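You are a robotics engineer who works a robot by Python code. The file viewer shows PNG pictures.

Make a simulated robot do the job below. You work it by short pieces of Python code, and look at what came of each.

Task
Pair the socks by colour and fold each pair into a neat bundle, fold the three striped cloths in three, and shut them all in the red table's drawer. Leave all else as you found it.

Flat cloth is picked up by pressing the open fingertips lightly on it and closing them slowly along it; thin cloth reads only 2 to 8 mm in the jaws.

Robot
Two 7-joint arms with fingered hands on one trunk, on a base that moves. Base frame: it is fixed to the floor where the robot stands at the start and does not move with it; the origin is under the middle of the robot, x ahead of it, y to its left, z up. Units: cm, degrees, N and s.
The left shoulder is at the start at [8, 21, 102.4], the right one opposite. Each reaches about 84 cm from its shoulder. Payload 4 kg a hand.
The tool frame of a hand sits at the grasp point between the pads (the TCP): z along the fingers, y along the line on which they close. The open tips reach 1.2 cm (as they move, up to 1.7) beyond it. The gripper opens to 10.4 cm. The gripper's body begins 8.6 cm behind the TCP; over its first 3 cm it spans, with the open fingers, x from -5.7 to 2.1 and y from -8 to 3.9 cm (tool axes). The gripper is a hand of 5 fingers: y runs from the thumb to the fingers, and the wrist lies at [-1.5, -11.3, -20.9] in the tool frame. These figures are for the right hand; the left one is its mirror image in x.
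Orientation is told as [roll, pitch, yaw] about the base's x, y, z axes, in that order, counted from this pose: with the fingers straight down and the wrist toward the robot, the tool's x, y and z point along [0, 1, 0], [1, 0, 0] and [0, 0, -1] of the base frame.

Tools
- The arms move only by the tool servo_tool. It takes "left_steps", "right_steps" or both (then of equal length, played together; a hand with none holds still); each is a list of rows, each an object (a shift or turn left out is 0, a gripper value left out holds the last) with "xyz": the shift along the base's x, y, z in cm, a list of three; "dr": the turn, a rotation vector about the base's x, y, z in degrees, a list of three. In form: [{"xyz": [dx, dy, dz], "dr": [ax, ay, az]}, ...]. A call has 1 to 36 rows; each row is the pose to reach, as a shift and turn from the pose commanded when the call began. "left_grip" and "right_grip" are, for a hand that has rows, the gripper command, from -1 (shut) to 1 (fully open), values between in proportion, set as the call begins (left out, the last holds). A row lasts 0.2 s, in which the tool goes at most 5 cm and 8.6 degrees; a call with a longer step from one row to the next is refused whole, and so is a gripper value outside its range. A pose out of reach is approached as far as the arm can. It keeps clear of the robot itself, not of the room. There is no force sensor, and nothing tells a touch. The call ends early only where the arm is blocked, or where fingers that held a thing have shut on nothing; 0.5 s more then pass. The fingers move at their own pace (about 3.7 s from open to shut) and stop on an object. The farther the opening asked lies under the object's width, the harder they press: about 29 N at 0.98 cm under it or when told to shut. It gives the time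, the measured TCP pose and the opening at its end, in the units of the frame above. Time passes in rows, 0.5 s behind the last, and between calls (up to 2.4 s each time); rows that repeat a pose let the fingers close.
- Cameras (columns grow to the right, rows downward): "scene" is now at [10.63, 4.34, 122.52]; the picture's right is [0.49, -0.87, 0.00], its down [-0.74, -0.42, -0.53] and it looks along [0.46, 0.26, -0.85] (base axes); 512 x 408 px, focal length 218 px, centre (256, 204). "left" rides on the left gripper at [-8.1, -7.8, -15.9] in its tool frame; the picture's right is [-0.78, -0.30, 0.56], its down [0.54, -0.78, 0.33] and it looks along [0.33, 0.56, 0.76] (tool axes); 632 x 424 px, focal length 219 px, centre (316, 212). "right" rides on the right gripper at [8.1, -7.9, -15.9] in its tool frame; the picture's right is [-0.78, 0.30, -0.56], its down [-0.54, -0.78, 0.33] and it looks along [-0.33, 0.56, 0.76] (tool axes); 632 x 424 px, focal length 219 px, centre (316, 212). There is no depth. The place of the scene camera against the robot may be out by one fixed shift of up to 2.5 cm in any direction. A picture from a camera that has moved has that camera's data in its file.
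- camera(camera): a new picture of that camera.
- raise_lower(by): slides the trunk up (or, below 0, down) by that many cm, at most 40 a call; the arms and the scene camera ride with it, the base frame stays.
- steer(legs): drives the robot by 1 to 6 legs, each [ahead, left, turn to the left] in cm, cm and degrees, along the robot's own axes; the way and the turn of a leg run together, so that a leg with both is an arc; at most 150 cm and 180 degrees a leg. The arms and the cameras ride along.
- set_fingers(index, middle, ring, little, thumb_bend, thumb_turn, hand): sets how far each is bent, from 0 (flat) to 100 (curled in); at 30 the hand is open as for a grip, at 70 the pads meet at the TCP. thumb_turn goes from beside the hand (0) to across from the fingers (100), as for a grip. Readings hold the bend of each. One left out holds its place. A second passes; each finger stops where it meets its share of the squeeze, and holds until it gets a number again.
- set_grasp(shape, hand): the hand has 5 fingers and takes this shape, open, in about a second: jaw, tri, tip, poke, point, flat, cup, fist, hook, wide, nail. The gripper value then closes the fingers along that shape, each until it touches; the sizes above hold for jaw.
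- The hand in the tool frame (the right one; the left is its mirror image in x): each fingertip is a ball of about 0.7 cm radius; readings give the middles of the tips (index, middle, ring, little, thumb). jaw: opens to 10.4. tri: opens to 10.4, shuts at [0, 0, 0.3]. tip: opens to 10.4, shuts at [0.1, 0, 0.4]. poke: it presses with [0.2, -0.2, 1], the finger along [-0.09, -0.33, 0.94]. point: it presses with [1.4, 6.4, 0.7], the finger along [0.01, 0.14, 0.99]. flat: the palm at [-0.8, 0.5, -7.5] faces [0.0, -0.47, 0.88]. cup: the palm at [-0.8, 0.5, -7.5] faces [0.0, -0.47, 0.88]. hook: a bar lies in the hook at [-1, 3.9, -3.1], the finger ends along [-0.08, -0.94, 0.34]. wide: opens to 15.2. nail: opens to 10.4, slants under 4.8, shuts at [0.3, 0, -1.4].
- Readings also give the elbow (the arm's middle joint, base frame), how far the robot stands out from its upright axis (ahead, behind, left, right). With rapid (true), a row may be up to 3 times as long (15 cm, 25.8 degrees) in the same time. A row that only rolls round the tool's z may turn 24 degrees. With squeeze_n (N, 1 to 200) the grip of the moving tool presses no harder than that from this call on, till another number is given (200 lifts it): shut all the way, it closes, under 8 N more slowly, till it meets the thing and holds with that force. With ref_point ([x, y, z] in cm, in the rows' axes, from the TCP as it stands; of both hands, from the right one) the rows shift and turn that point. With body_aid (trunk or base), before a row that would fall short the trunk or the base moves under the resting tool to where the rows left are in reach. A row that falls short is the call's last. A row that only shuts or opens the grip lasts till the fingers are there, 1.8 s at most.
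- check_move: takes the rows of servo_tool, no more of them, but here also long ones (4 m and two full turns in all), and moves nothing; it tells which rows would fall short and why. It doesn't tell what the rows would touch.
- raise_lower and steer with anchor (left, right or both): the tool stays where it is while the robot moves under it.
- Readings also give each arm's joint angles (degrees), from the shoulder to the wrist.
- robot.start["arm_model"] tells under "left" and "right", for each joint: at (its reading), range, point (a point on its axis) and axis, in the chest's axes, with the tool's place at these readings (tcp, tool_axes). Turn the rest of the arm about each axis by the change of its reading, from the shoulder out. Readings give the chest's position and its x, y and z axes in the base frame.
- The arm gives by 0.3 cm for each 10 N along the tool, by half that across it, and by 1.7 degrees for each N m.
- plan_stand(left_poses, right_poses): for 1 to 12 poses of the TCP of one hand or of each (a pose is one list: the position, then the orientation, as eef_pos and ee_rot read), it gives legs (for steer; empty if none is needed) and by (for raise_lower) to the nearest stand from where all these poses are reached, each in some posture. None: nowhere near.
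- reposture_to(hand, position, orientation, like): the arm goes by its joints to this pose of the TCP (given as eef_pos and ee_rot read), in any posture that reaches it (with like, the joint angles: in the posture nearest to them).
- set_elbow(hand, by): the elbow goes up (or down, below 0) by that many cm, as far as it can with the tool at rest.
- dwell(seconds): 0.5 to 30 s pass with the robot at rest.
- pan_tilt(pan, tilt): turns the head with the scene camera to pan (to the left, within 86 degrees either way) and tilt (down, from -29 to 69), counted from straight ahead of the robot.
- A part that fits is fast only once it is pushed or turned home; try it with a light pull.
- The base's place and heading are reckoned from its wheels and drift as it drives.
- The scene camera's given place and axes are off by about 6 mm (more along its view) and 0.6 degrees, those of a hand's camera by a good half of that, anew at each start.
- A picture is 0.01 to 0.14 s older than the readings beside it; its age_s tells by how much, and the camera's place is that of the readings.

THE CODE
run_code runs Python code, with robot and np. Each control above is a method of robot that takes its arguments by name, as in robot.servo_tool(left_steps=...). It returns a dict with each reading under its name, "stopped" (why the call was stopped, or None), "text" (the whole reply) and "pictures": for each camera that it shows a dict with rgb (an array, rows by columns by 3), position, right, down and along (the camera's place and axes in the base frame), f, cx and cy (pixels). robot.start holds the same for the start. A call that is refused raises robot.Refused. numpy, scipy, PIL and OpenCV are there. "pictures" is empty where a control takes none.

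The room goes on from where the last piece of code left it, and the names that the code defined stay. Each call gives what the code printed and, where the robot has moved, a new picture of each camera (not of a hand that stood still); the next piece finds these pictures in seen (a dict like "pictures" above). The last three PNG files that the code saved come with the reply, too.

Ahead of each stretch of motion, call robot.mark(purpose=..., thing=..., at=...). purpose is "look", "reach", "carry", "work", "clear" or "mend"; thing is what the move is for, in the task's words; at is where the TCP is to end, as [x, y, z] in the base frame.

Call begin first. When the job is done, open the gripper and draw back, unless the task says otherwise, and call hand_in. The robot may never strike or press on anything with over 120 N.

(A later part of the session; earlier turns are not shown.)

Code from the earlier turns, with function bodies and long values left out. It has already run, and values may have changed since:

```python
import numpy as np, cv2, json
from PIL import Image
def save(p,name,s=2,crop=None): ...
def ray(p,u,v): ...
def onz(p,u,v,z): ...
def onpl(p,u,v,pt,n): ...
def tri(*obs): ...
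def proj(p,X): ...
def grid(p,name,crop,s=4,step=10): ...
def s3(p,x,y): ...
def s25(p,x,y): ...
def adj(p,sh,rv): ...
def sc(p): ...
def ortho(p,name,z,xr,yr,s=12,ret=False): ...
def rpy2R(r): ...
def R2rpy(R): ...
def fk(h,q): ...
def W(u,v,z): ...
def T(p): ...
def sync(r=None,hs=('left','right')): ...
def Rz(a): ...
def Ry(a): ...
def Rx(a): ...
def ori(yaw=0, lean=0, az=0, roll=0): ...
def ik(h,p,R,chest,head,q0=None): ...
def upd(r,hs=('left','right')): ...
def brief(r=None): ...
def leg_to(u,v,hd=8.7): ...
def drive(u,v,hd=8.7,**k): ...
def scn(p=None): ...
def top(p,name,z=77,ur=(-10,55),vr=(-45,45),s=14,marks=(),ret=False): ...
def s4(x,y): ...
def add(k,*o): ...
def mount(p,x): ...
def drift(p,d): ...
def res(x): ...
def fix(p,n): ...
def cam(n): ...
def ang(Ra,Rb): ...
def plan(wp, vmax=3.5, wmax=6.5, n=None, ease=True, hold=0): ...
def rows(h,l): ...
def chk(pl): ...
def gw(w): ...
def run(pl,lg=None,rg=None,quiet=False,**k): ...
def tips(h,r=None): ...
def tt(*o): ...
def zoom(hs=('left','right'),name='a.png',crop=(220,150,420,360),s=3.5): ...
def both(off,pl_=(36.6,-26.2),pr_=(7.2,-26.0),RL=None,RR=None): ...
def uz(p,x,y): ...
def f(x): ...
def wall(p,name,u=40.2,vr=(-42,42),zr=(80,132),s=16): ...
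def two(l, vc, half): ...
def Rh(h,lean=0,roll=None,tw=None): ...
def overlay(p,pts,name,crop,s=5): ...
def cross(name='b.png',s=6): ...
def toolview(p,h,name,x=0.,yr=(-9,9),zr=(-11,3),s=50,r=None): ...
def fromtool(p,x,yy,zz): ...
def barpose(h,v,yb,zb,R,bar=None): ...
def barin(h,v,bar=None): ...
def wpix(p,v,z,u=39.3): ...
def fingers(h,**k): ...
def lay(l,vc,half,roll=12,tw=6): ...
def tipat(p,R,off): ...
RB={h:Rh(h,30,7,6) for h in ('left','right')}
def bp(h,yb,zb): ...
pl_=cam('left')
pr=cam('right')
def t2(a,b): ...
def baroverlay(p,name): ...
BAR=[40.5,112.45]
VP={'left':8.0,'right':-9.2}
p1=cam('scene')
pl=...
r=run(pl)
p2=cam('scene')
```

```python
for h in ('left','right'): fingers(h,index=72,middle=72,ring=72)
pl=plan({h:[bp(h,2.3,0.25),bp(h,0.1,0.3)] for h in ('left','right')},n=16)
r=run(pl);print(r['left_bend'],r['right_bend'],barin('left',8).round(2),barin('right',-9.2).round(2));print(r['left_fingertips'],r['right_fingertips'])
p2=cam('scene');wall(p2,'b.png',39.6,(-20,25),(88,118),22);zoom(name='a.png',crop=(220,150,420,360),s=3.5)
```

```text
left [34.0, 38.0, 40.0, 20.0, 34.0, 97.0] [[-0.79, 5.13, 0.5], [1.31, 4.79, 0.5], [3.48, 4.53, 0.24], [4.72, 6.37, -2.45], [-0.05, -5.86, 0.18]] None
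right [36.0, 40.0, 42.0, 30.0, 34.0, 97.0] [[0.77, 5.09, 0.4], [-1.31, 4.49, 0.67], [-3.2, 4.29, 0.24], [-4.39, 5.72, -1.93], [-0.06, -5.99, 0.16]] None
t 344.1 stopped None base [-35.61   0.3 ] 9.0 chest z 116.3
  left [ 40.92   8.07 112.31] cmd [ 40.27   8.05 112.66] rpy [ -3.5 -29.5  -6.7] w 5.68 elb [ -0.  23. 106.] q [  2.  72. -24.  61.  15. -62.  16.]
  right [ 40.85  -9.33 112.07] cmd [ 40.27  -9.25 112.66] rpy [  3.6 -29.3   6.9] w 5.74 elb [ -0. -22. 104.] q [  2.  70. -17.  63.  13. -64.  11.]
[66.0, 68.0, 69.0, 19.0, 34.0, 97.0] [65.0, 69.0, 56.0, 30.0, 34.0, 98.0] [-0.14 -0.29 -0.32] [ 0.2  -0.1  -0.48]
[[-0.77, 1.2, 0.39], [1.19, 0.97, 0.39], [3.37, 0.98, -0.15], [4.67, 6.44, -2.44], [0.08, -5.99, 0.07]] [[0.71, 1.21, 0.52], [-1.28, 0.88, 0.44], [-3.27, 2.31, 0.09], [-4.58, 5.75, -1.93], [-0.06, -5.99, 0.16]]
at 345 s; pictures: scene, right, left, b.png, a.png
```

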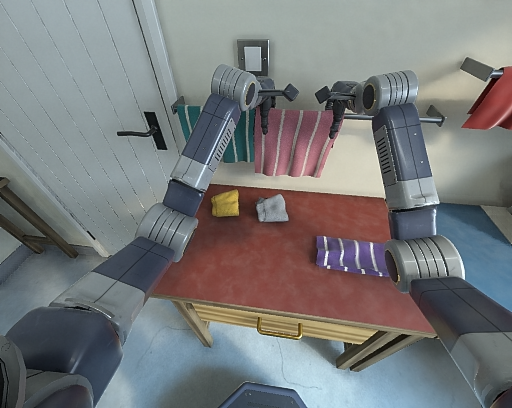

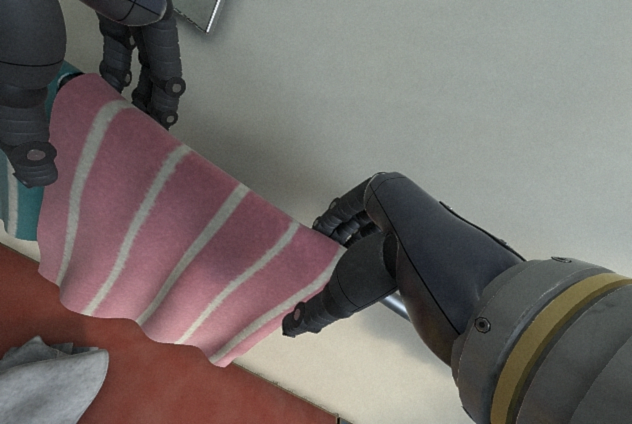

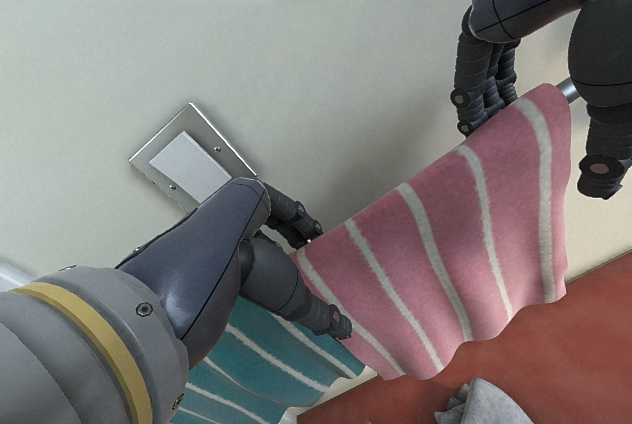

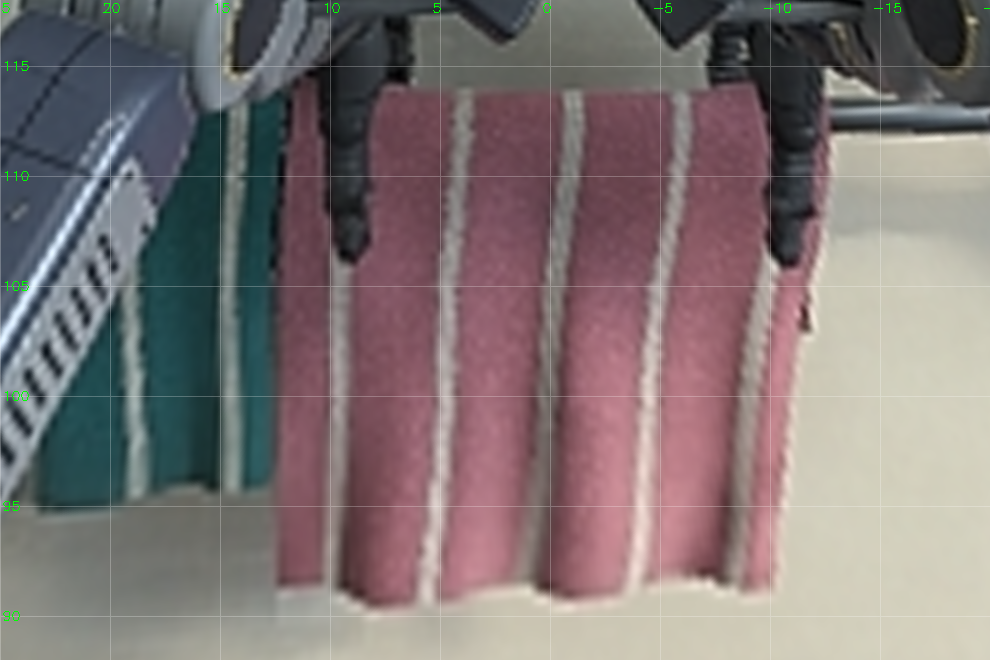

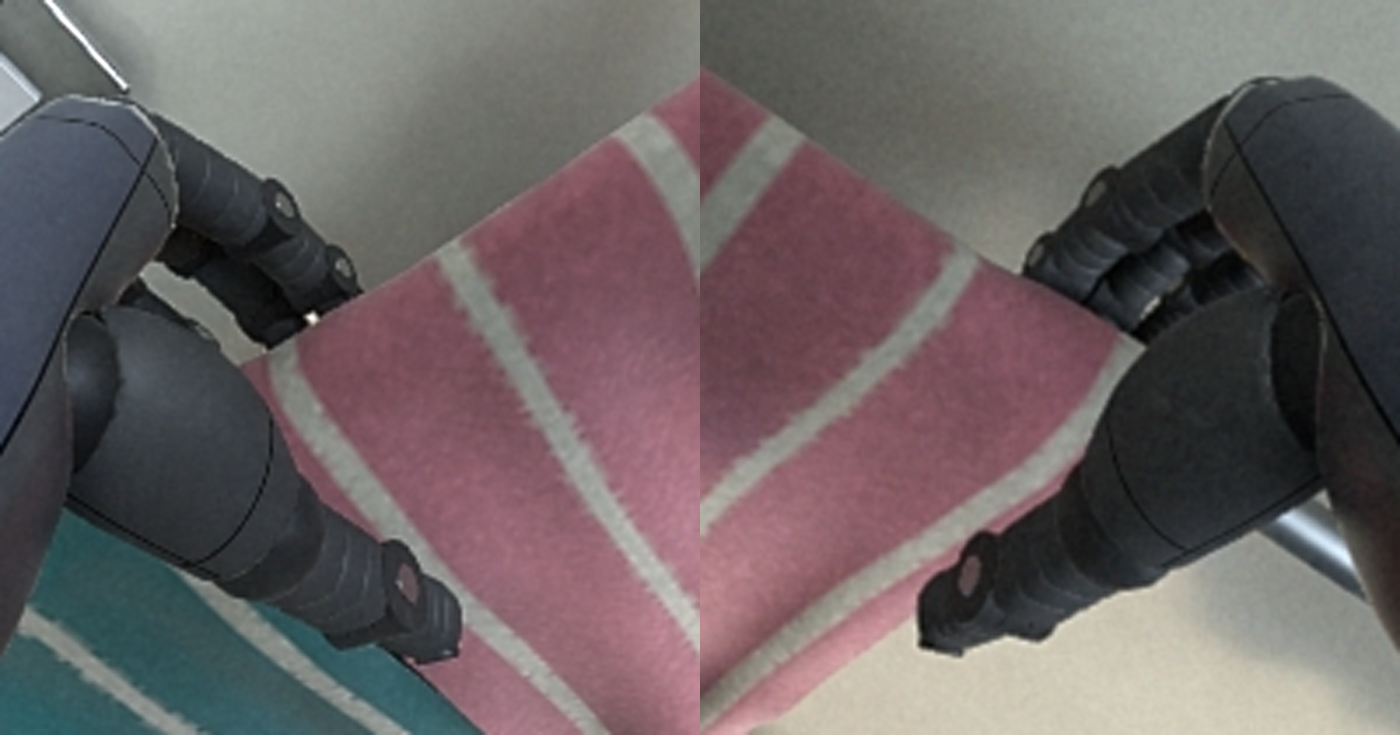

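```python
r=run(plan({h:[bp(h,0.0,0.9)] for h in ('left','right')},n=3,ease=False));print(barin('left',8).round(2),barin('right',-9.2).round(2))
for h in ('left','right'): fingers(h,index=77,middle=77,ring=68,thumb_bend=77)
brief();print(barin('left',8).round(2),barin('right',-9.2).round(2))
zoom(name='a.png',crop=(220,150,420,360),s=3.5)
r=run(plan({h:[bp(h,0.0,3.0)] for h in ('left','right')},n=12,ease=False));print(r['left_bend'],r['right_bend'],r['left_fingertips'],r['right_fingertips'])
p2=cam('scene');wall(p2,'b.png',39.6,(-20,25),(88,118),22);zoom(name='c.png',crop=(220,150,420,360),s=3.5)
```

```text
t 345.7 stopped None base [-35.6   0.3] 9.0 chest z 116.35
  left [ 40.12   8.   113.86] cmd [ 40.06   8.11 113.23] rpy [ -3.6 -30.5  -6.8] w 5.12 elb [  0.  23. 106.] q [  2.  73. -24.  62.  15. -63.  16.]
  right [ 40.22  -9.32 113.44] cmd [ 40.06  -9.31 113.23] rpy [  3.6 -30.2   7. ] w 5.68 elb [ -0. -22. 105.] q [  2.  71. -17.  64.  13. -64.  10.]
[ 0.13 -0.39  1.4 ] [ 0.02 -0.25  1.  ]
left [75.0, 77.0, 67.0, 19.0, 68.0, 99.0] [[-0.53, -0.4, -0.48], [1.01, -0.55, -0.92], [2.79, 1.22, 0.01], [4.67, 6.44, -2.44], [-0.67, -1.24, 0.38]] None
right [75.0, 77.0, 66.0, 30.0, 68.0, 99.0] [[0.64, -0.25, -0.39], [-0.97, -0.62, -1.02], [-2.86, 1.33, 0.07], [-4.31, 5.75, -1.9], [0.64, -1.17, 0.23]] None
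t 348.3 stopped None base [-35.63   0.29] 9.0 chest z 116.3
  left [ 39.91   8.09 113.43] cmd [ 40.06   8.11 113.23] rpy [ -3.4 -29.7  -6.9] w 0.0 elb [  0.  23. 106.] q [  2.  73. -24.  61.  15. -63.  16.]
  right [ 39.89  -9.38 113.29] cmd [ 40.06  -9.31 113.23] rpy [  3.4 -29.7   7.2] w 0.0 elb [ -0. -22. 105.] q [  2.  71. -17.  63.  13. -64.  10.]
[0.05 0.03 1.14] [0.04 0.13 1.05]
t 353.0 stopped None base [-35.61   0.3 ] 9.0 chest z 116.3
  left [ 39.06   8.35 115.1 ] cmd [ 39.04   8.36 115.05] rpy [ -3.5 -29.6  -6.8] w 0.0 elb [  0.  24. 106.] q [  3.  74. -24.  63.  15. -67.  16.]
  right [ 39.12  -9.68 114.98] cmd [ 39.04  -9.56 115.05] rpy [  3.7 -29.8   7. ] w 0.0 elb [  0. -22. 105.] q [  2.  72. -17.  65.  13. -68.  10.]
[75.0, 77.0, 68.0, 19.0, 68.0, 99.0] [74.0, 77.0, 68.0, 30.0, 69.0, 98.0] [[-0.57, -0.34, -0.56], [1.01, -0.55, -0.92], [2.76, 1.08, 0.0], [4.67, 6.44, -2.44], [-0.68, -1.14, 0.41]] [[0.94, -0.11, -0.45], [-0.97, -0.62, -1.02], [-2.68, 1.03, 0.03], [-4.31, 5.75, -1.9], [0.71, -1.05, 0.3]]
at 353 s; pictures: scene, right, left, a.png, b.png, c.png
```

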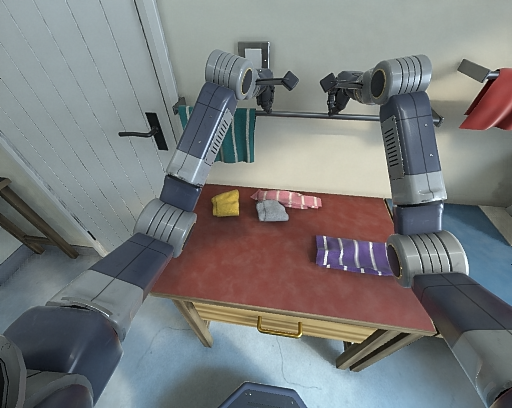

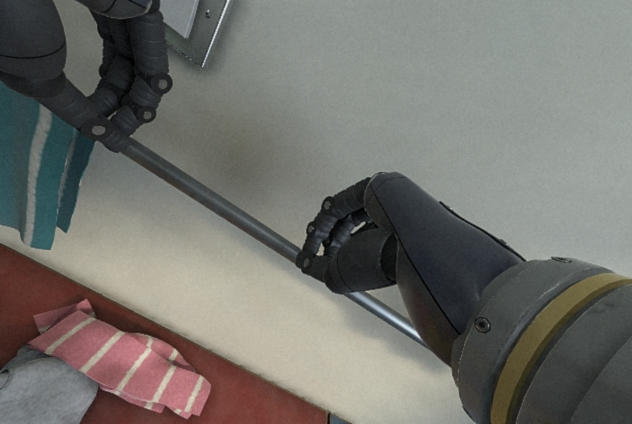

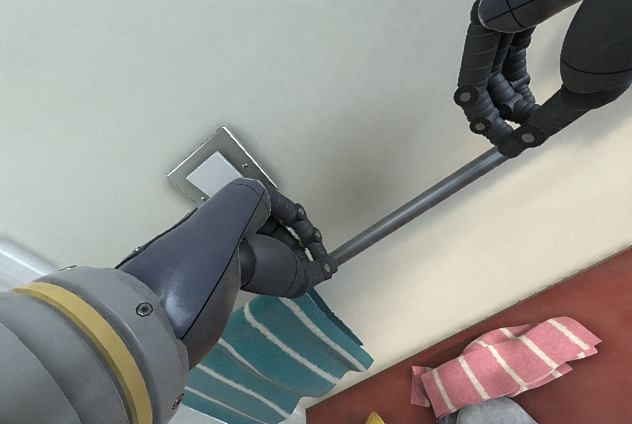

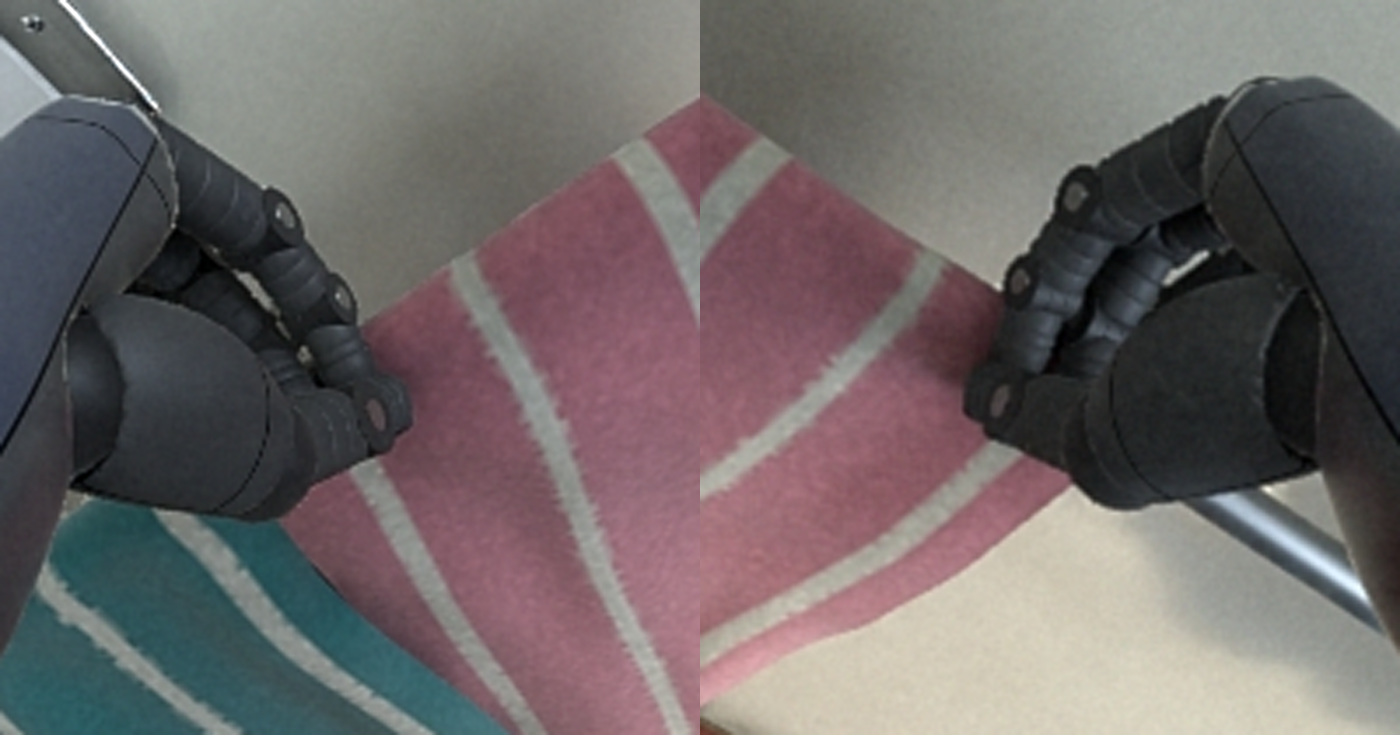

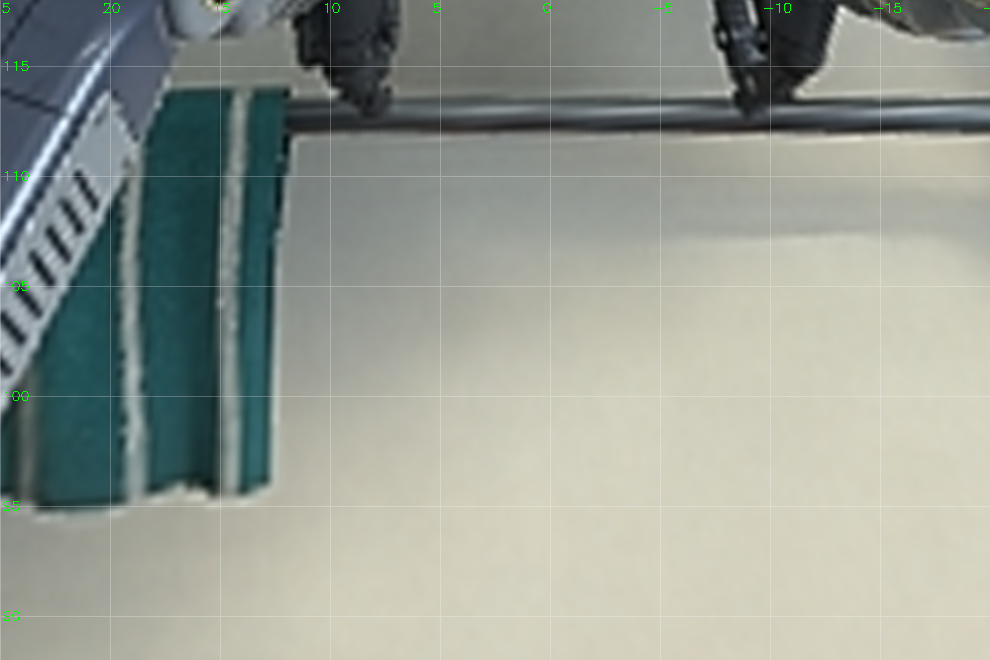

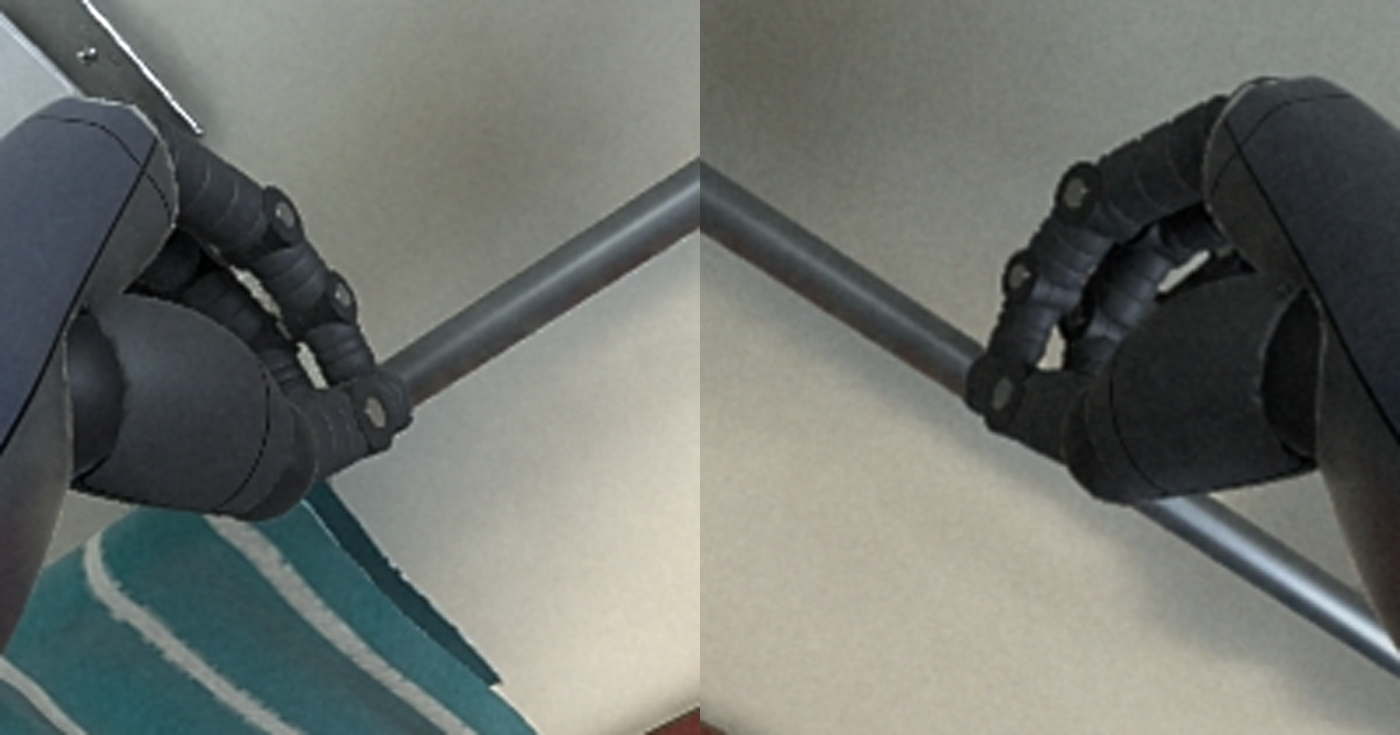

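```python
pl_=cam('left');pr=cam('right');ps=cam('scene')
top(pl_,'a.png',79.0,(25,50),(-20,18),30);top(pr,'b.png',79.0,(25,50),(-20,18),30);top(ps,'c.png',79.0,(25,50),(-20,18),30)
```

```text
at 353 s; pictures: a.png, b.png, c.png
```

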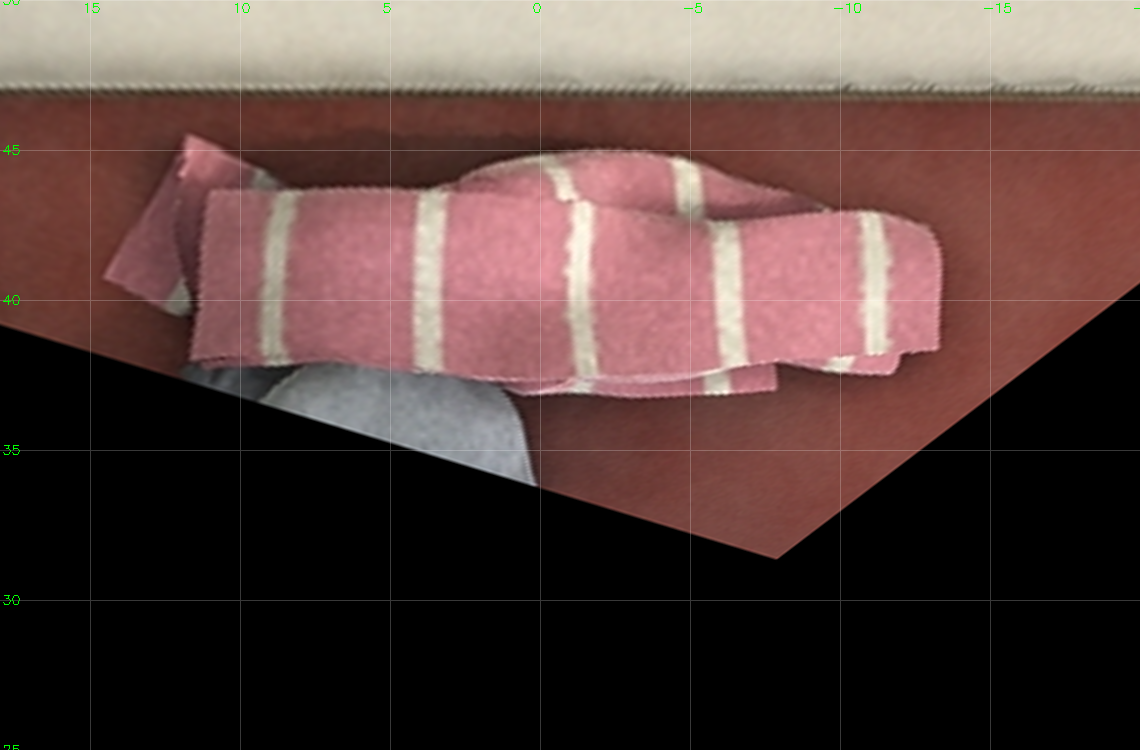

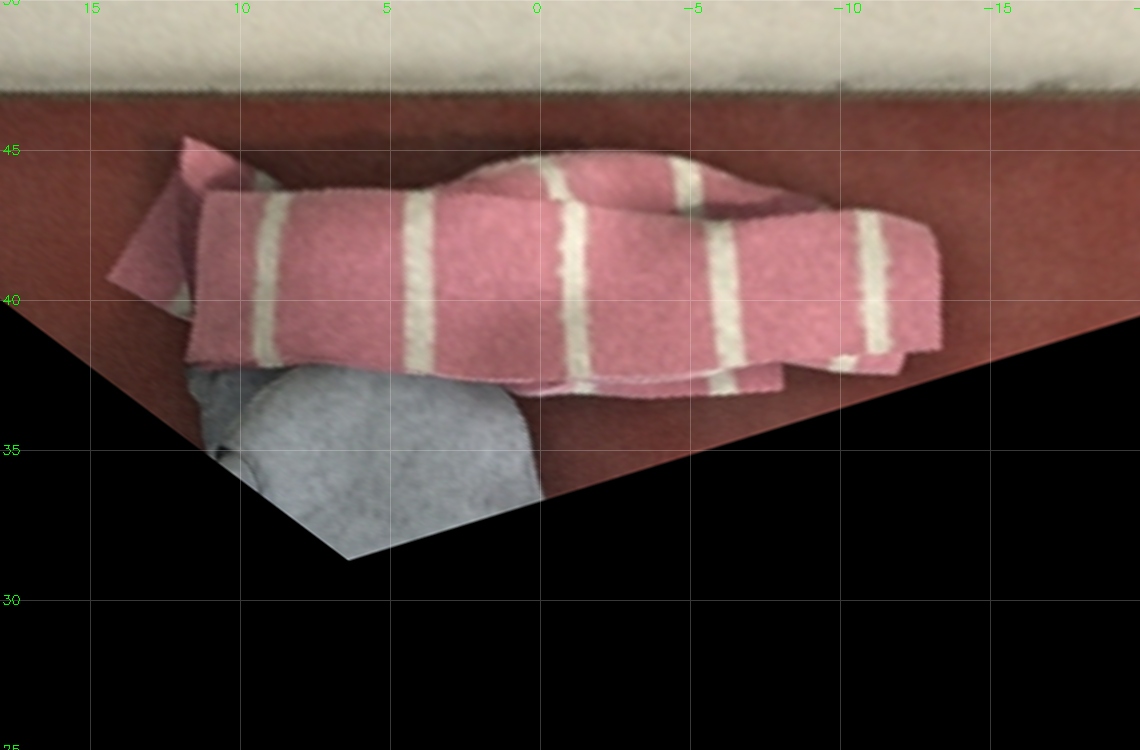

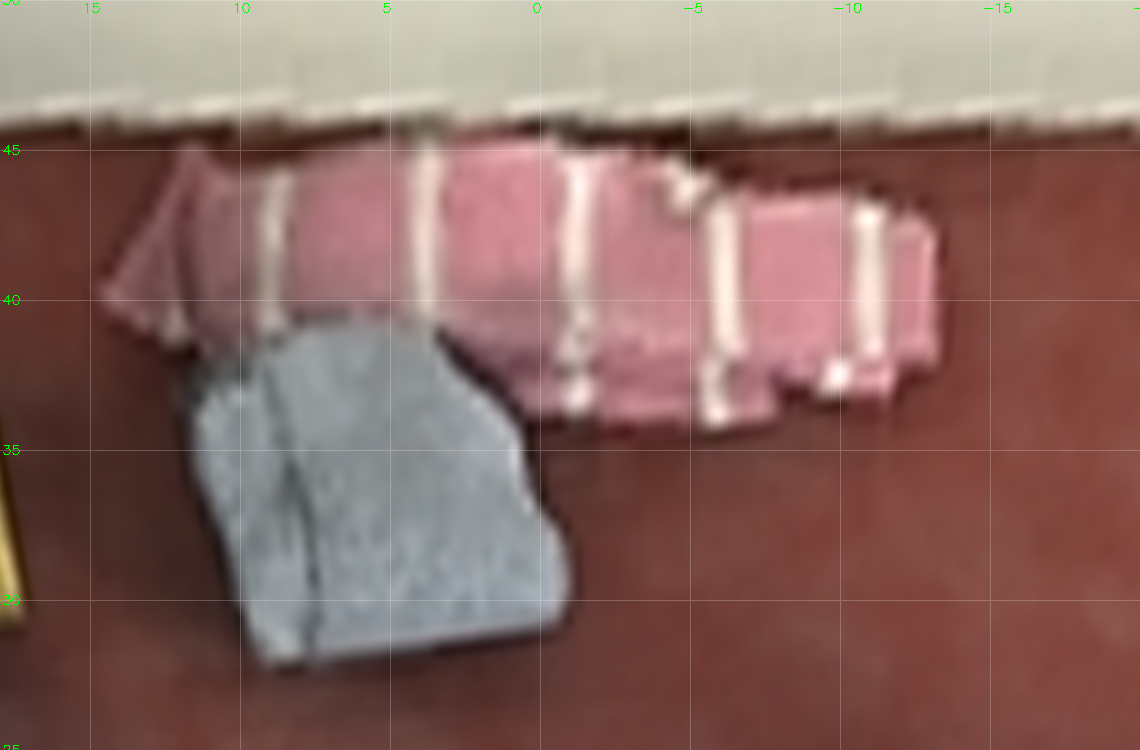

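```python
robot.mark(purpose='mend',thing='pink striped cloth',at=list(W(36,-22,87)))
pl=plan({'left':[((32,10,115),None),((28,17,104),Rh('left',30,10,10)),((31,23,93),Rh('left',28,14,16)),((34,23.5,88),Rh('left',25,15,20))],
         'right':[((32,-11,115),None),((28,-17,104),Rh('right',30,10,10)),((32,-21,93),Rh('right',28,14,16)),((36,-22,87),Rh('right',25,15,20))]},vmax=3.8)
chk(pl)
r=run(pl,gw(3.5),gw(3.5))
pl_=cam('left');pr=cam('right');ps=cam('scene')
save(pl_,'a.png',2);save(pr,'b.png',2)
```

```text
every row is in reach
left fingertips at the last pose, as now bent (base frame): [[74.7, 53.2, 88.4], [74.6, 54.8, 88.6], [77.0, 56.0, 88.2], [81.4, 57.2, 92.4], [74.2, 53.1, 87.3]]
right fingertips at the last pose, as now bent (base frame): [[83.5, 9.3, 87.4], [83.9, 7.4, 87.6], [86.4, 7.0, 87.1], [90.4, 7.3, 90.6], [83.0, 9.0, 86.4]]
t 356.1 stopped None base [-35.61   0.3 ] 9.0 chest z 116.28
  left [33.94 23.5  88.07] cmd [34.  23.5 88. ] rpy [ -6.  -23.4 -21.9] w 3.4 elb [-11.  31.  94.] q [ 27.  45. -22.  62.  53. -54. -36.]
  right [ 36.02 -22.06  86.96] cmd [ 36. -22.  87.] rpy [  6.  -23.4  21.9] w 3.4 elb [ -9. -28.  94.] q [ 20.  46. -13.  56.  50. -53. -41.]
at 356 s; pictures: scene, right, left, a.png, b.png
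```

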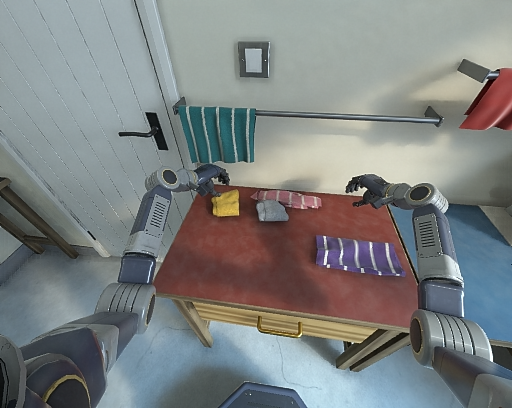

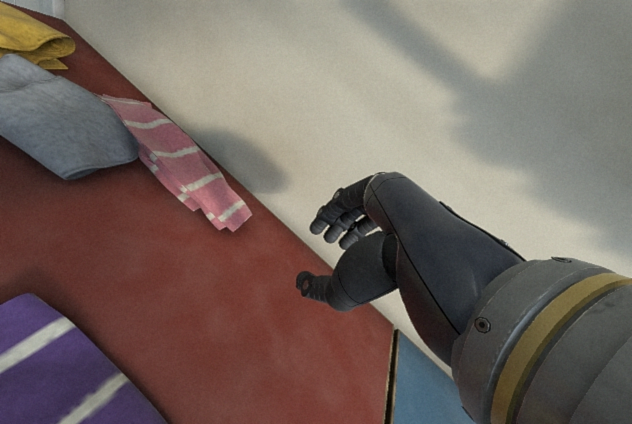

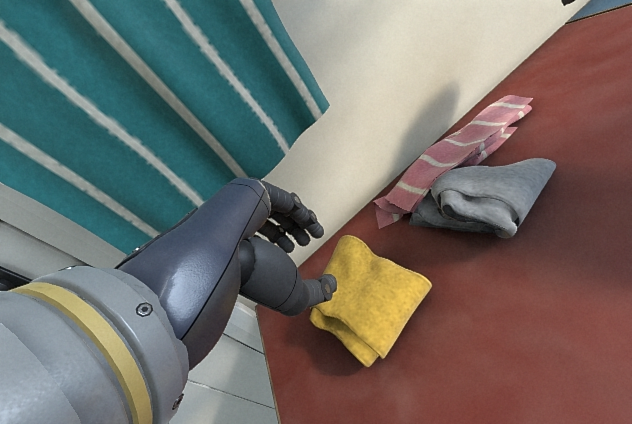

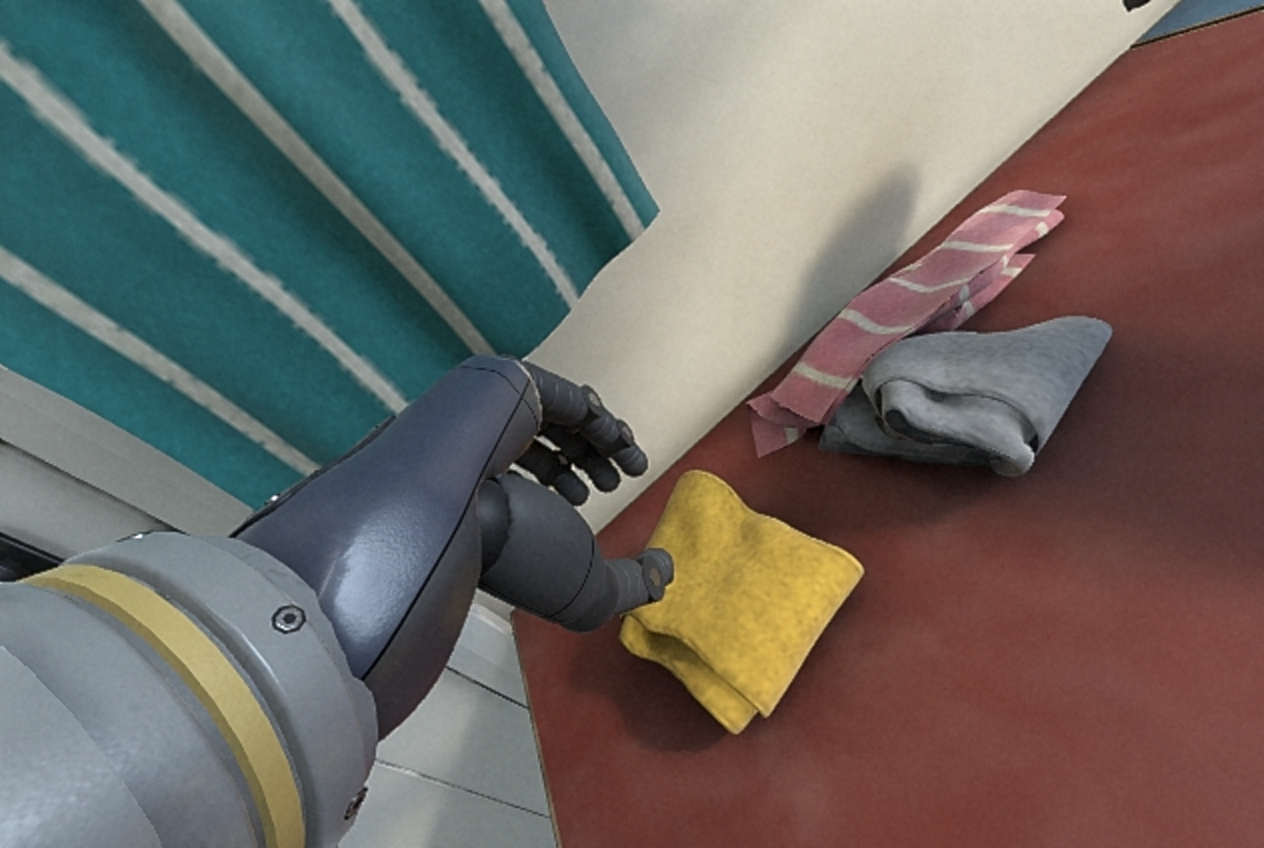

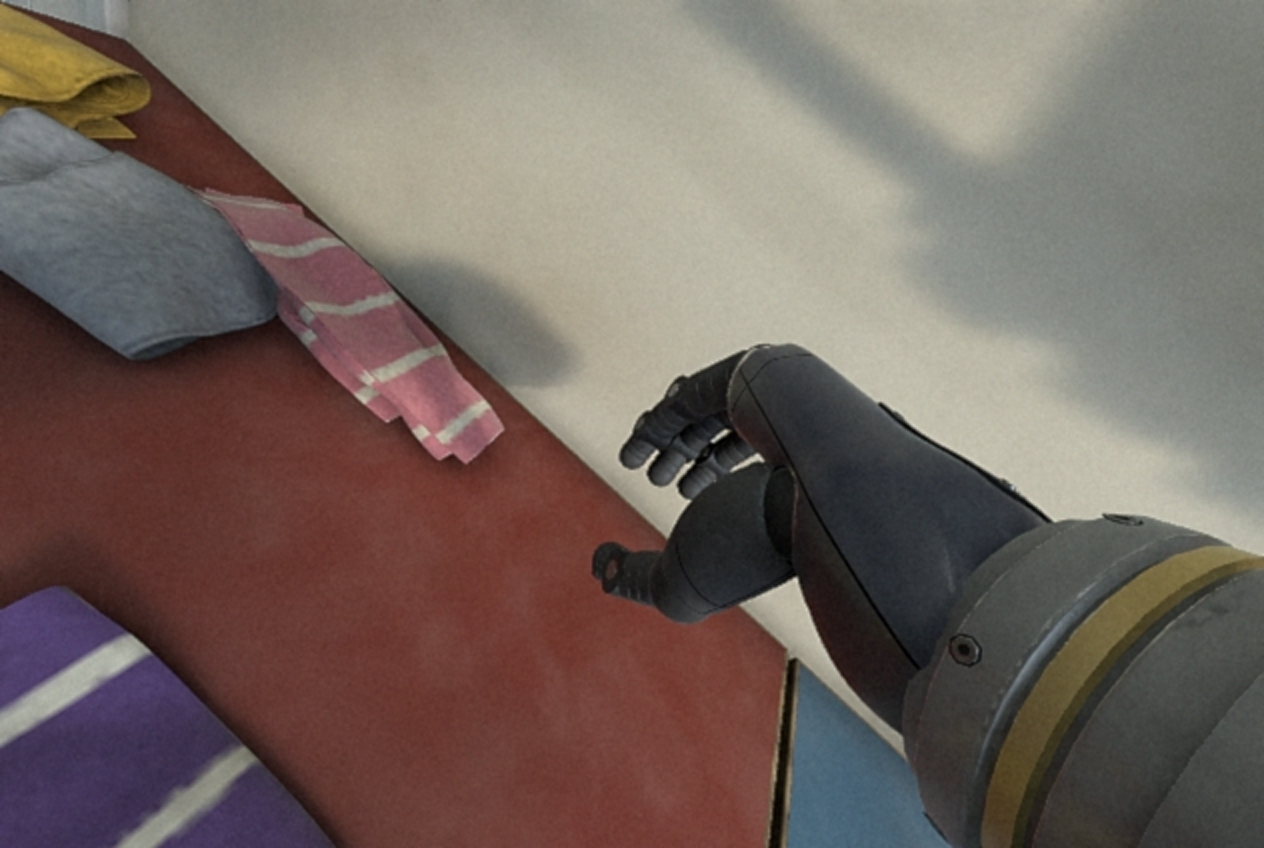

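```python
def avgcam(n,k=4):
    ps_=[cam(n) for _ in range(k)];p=dict(ps_[0]);p['rgb']=np.mean([np.asarray(q['rgb'],float) for q in ps_],0).round().astype(np.uint8);return p
pl_=avgcam('left');pr=avgcam('right')
grid(pl_,'a.png',(365,85,545,240),7);grid(pr,'b.png',(90,80,265,240),7)
```

```text
at 356 s; pictures: a.png, b.png
```

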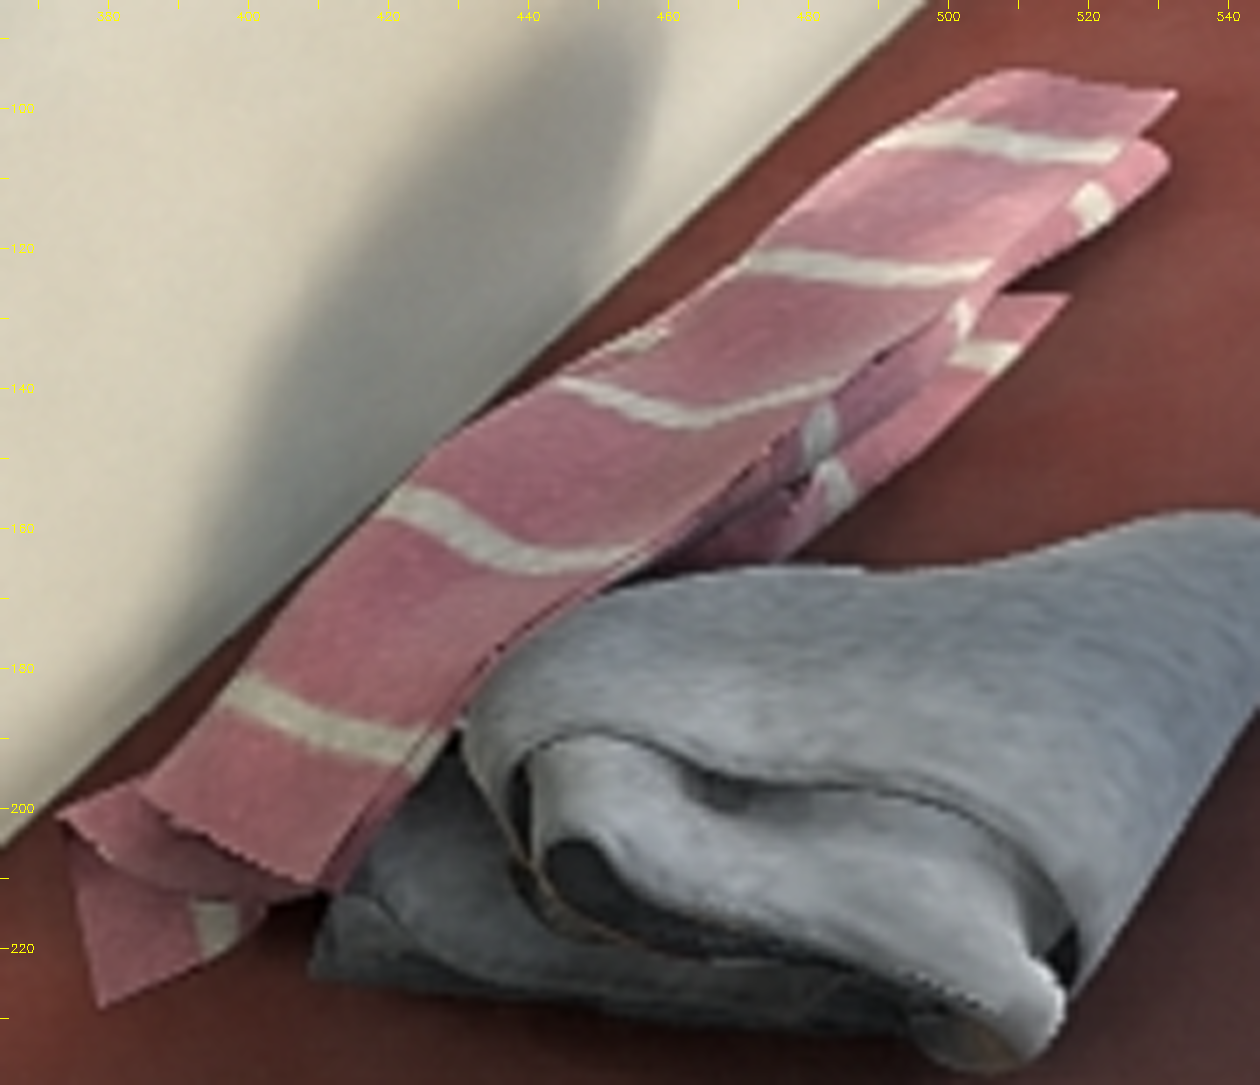

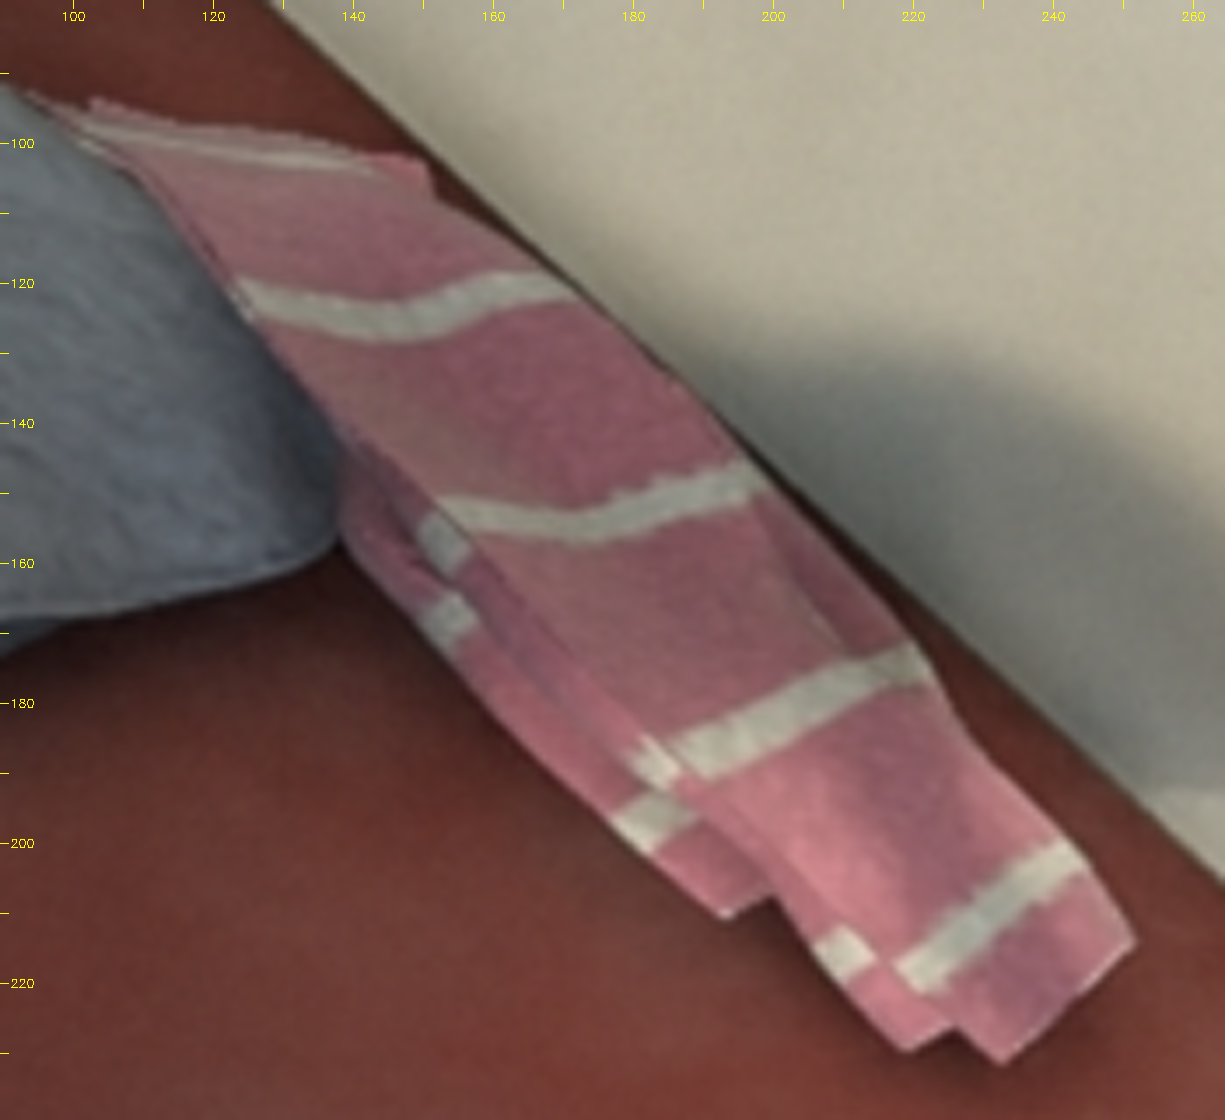

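```python
for k,a,b in [('TR',(532.3,97.5),(232.6,231)),('fold2 R',(531,107.5),(219,229.5)),('far R',(508,95.5),(251.5,214)),('BR',(517,127),(193,210.5)),
 ('s5 near',(524.5,106),(219,219)),('s5 far',(490,104.5),(242.5,201.5)),('s4 near',(505.5,123),(187.5,188)),('s3 near',(483,139.5),(153,151.5)),('s2 near',(456,163),(124,121.5)),('s1 near',(425,191),(101,97.5)),('TL',(410,211.5),(93.5,92.5)),('s5 fold2',(522,114.5),(208.5,216.5))]:
    x,e=tt((pl_,*a),(pr,*b));print(k,x.round(2),e)
top(pr,'a.png',79.3,(30,48),(-20,2),45)
```

```text
TR [ 38.48 -13.17  78.95] [0.01, 0.01]
fold2 R [ 37.91 -11.86  78.24] [0.06, 0.06]
far R [ 41.39 -12.89  79.97] [0.23, 0.23]
BR [37.46 -8.03 77.95] [0.0, 0.0]
s5 near [ 38.23 -11.06  79.09] [0.01, 0.01]
s5 far [ 42.29 -10.64  79.98] [0.0, 0.0]
s4 near [37.58 -6.19 79.93] [0.02, 0.02]
s3 near [36.88 -1.11 81.22] [0.02, 0.02]
s2 near [36.85  3.74 81.52] [0.0, 0.0]
s1 near [37.39  8.68 81.13] [0.03, 0.03]
TL [38.01 11.4  79.93] [0.22, 0.22]
s5 fold2 [37.9  -9.91 78.55] [0.01, 0.01]
at 356 s; pictures: a.png
```

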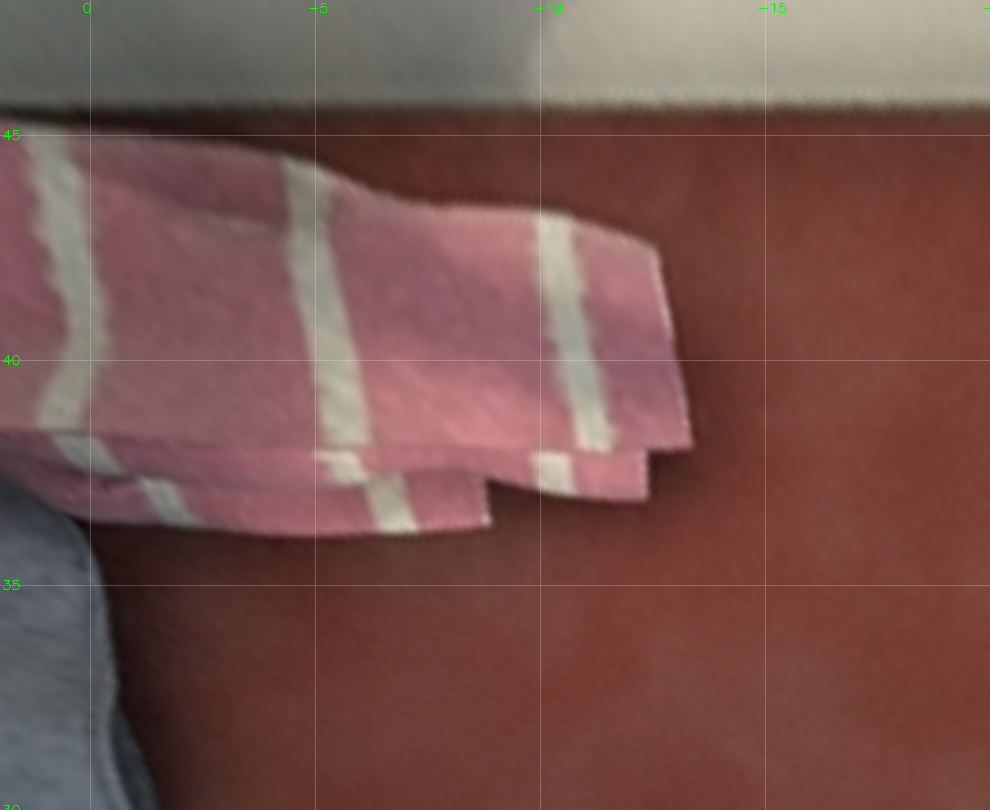

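```python
RR=Rh('right',1,2,7)
pl=plan({'right':[((39.5,-15.5,85),Rh('right',10,6,12)),((41.1,-12.3,82.6),RR)]},vmax=3)
chk(plan({'right':[((39.5,-15.5,85),Rh('right',10,6,12)),((41.1,-12.3,82.6),RR),((41.1,-12.3,79),RR)]},vmax=3))
robot.mark(purpose='mend',thing='pink striped cloth',at=list(W(41.1,-12.3,79.1)))
r=run(pl,rg=gw(3.8));print(tips('right').round(2))
pr=avgcam('right');top(pr,'a.png',79.2,(30,49),(-20,2),45,marks=tips('right'))
```

```text
every row is in reach
right fingertips at the last pose, as now bent (base frame): [[89.9, 20.5, 78.7], [90.4, 18.8, 78.6], [90.8, 17.3, 78.9], [91.4, 15.8, 80.1], [85.2, 18.5, 78.6]]
t 357.9 stopped None base [-35.61   0.3 ] 9.0 chest z 116.28
  left [33.94 23.52 88.06] cmd [34.  23.5 88. ] rpy [ -6.  -23.4 -21.8] w 3.4 elb [-11.  31.  94.] q [ 27.  45. -22.  62.  53. -54. -36.]
  right [ 41.28 -12.29  82.6 ] cmd [ 41.1 -12.3  82.6] rpy [ 2.2 -1.3  7. ] w 3.6 elb [ -0. -20. 104.] q [ -2.  70. -20.  16.  21. -46.  -0.]
[[ 43.73 -11.37  82.23]
 [ 44.01 -13.07  82.19]
 [ 44.17 -14.65  82.57]
 [ 44.54 -16.16  83.7 ]
 [ 38.58 -12.67  82.24]]
at 358 s; pictures: scene, right, a.png
```

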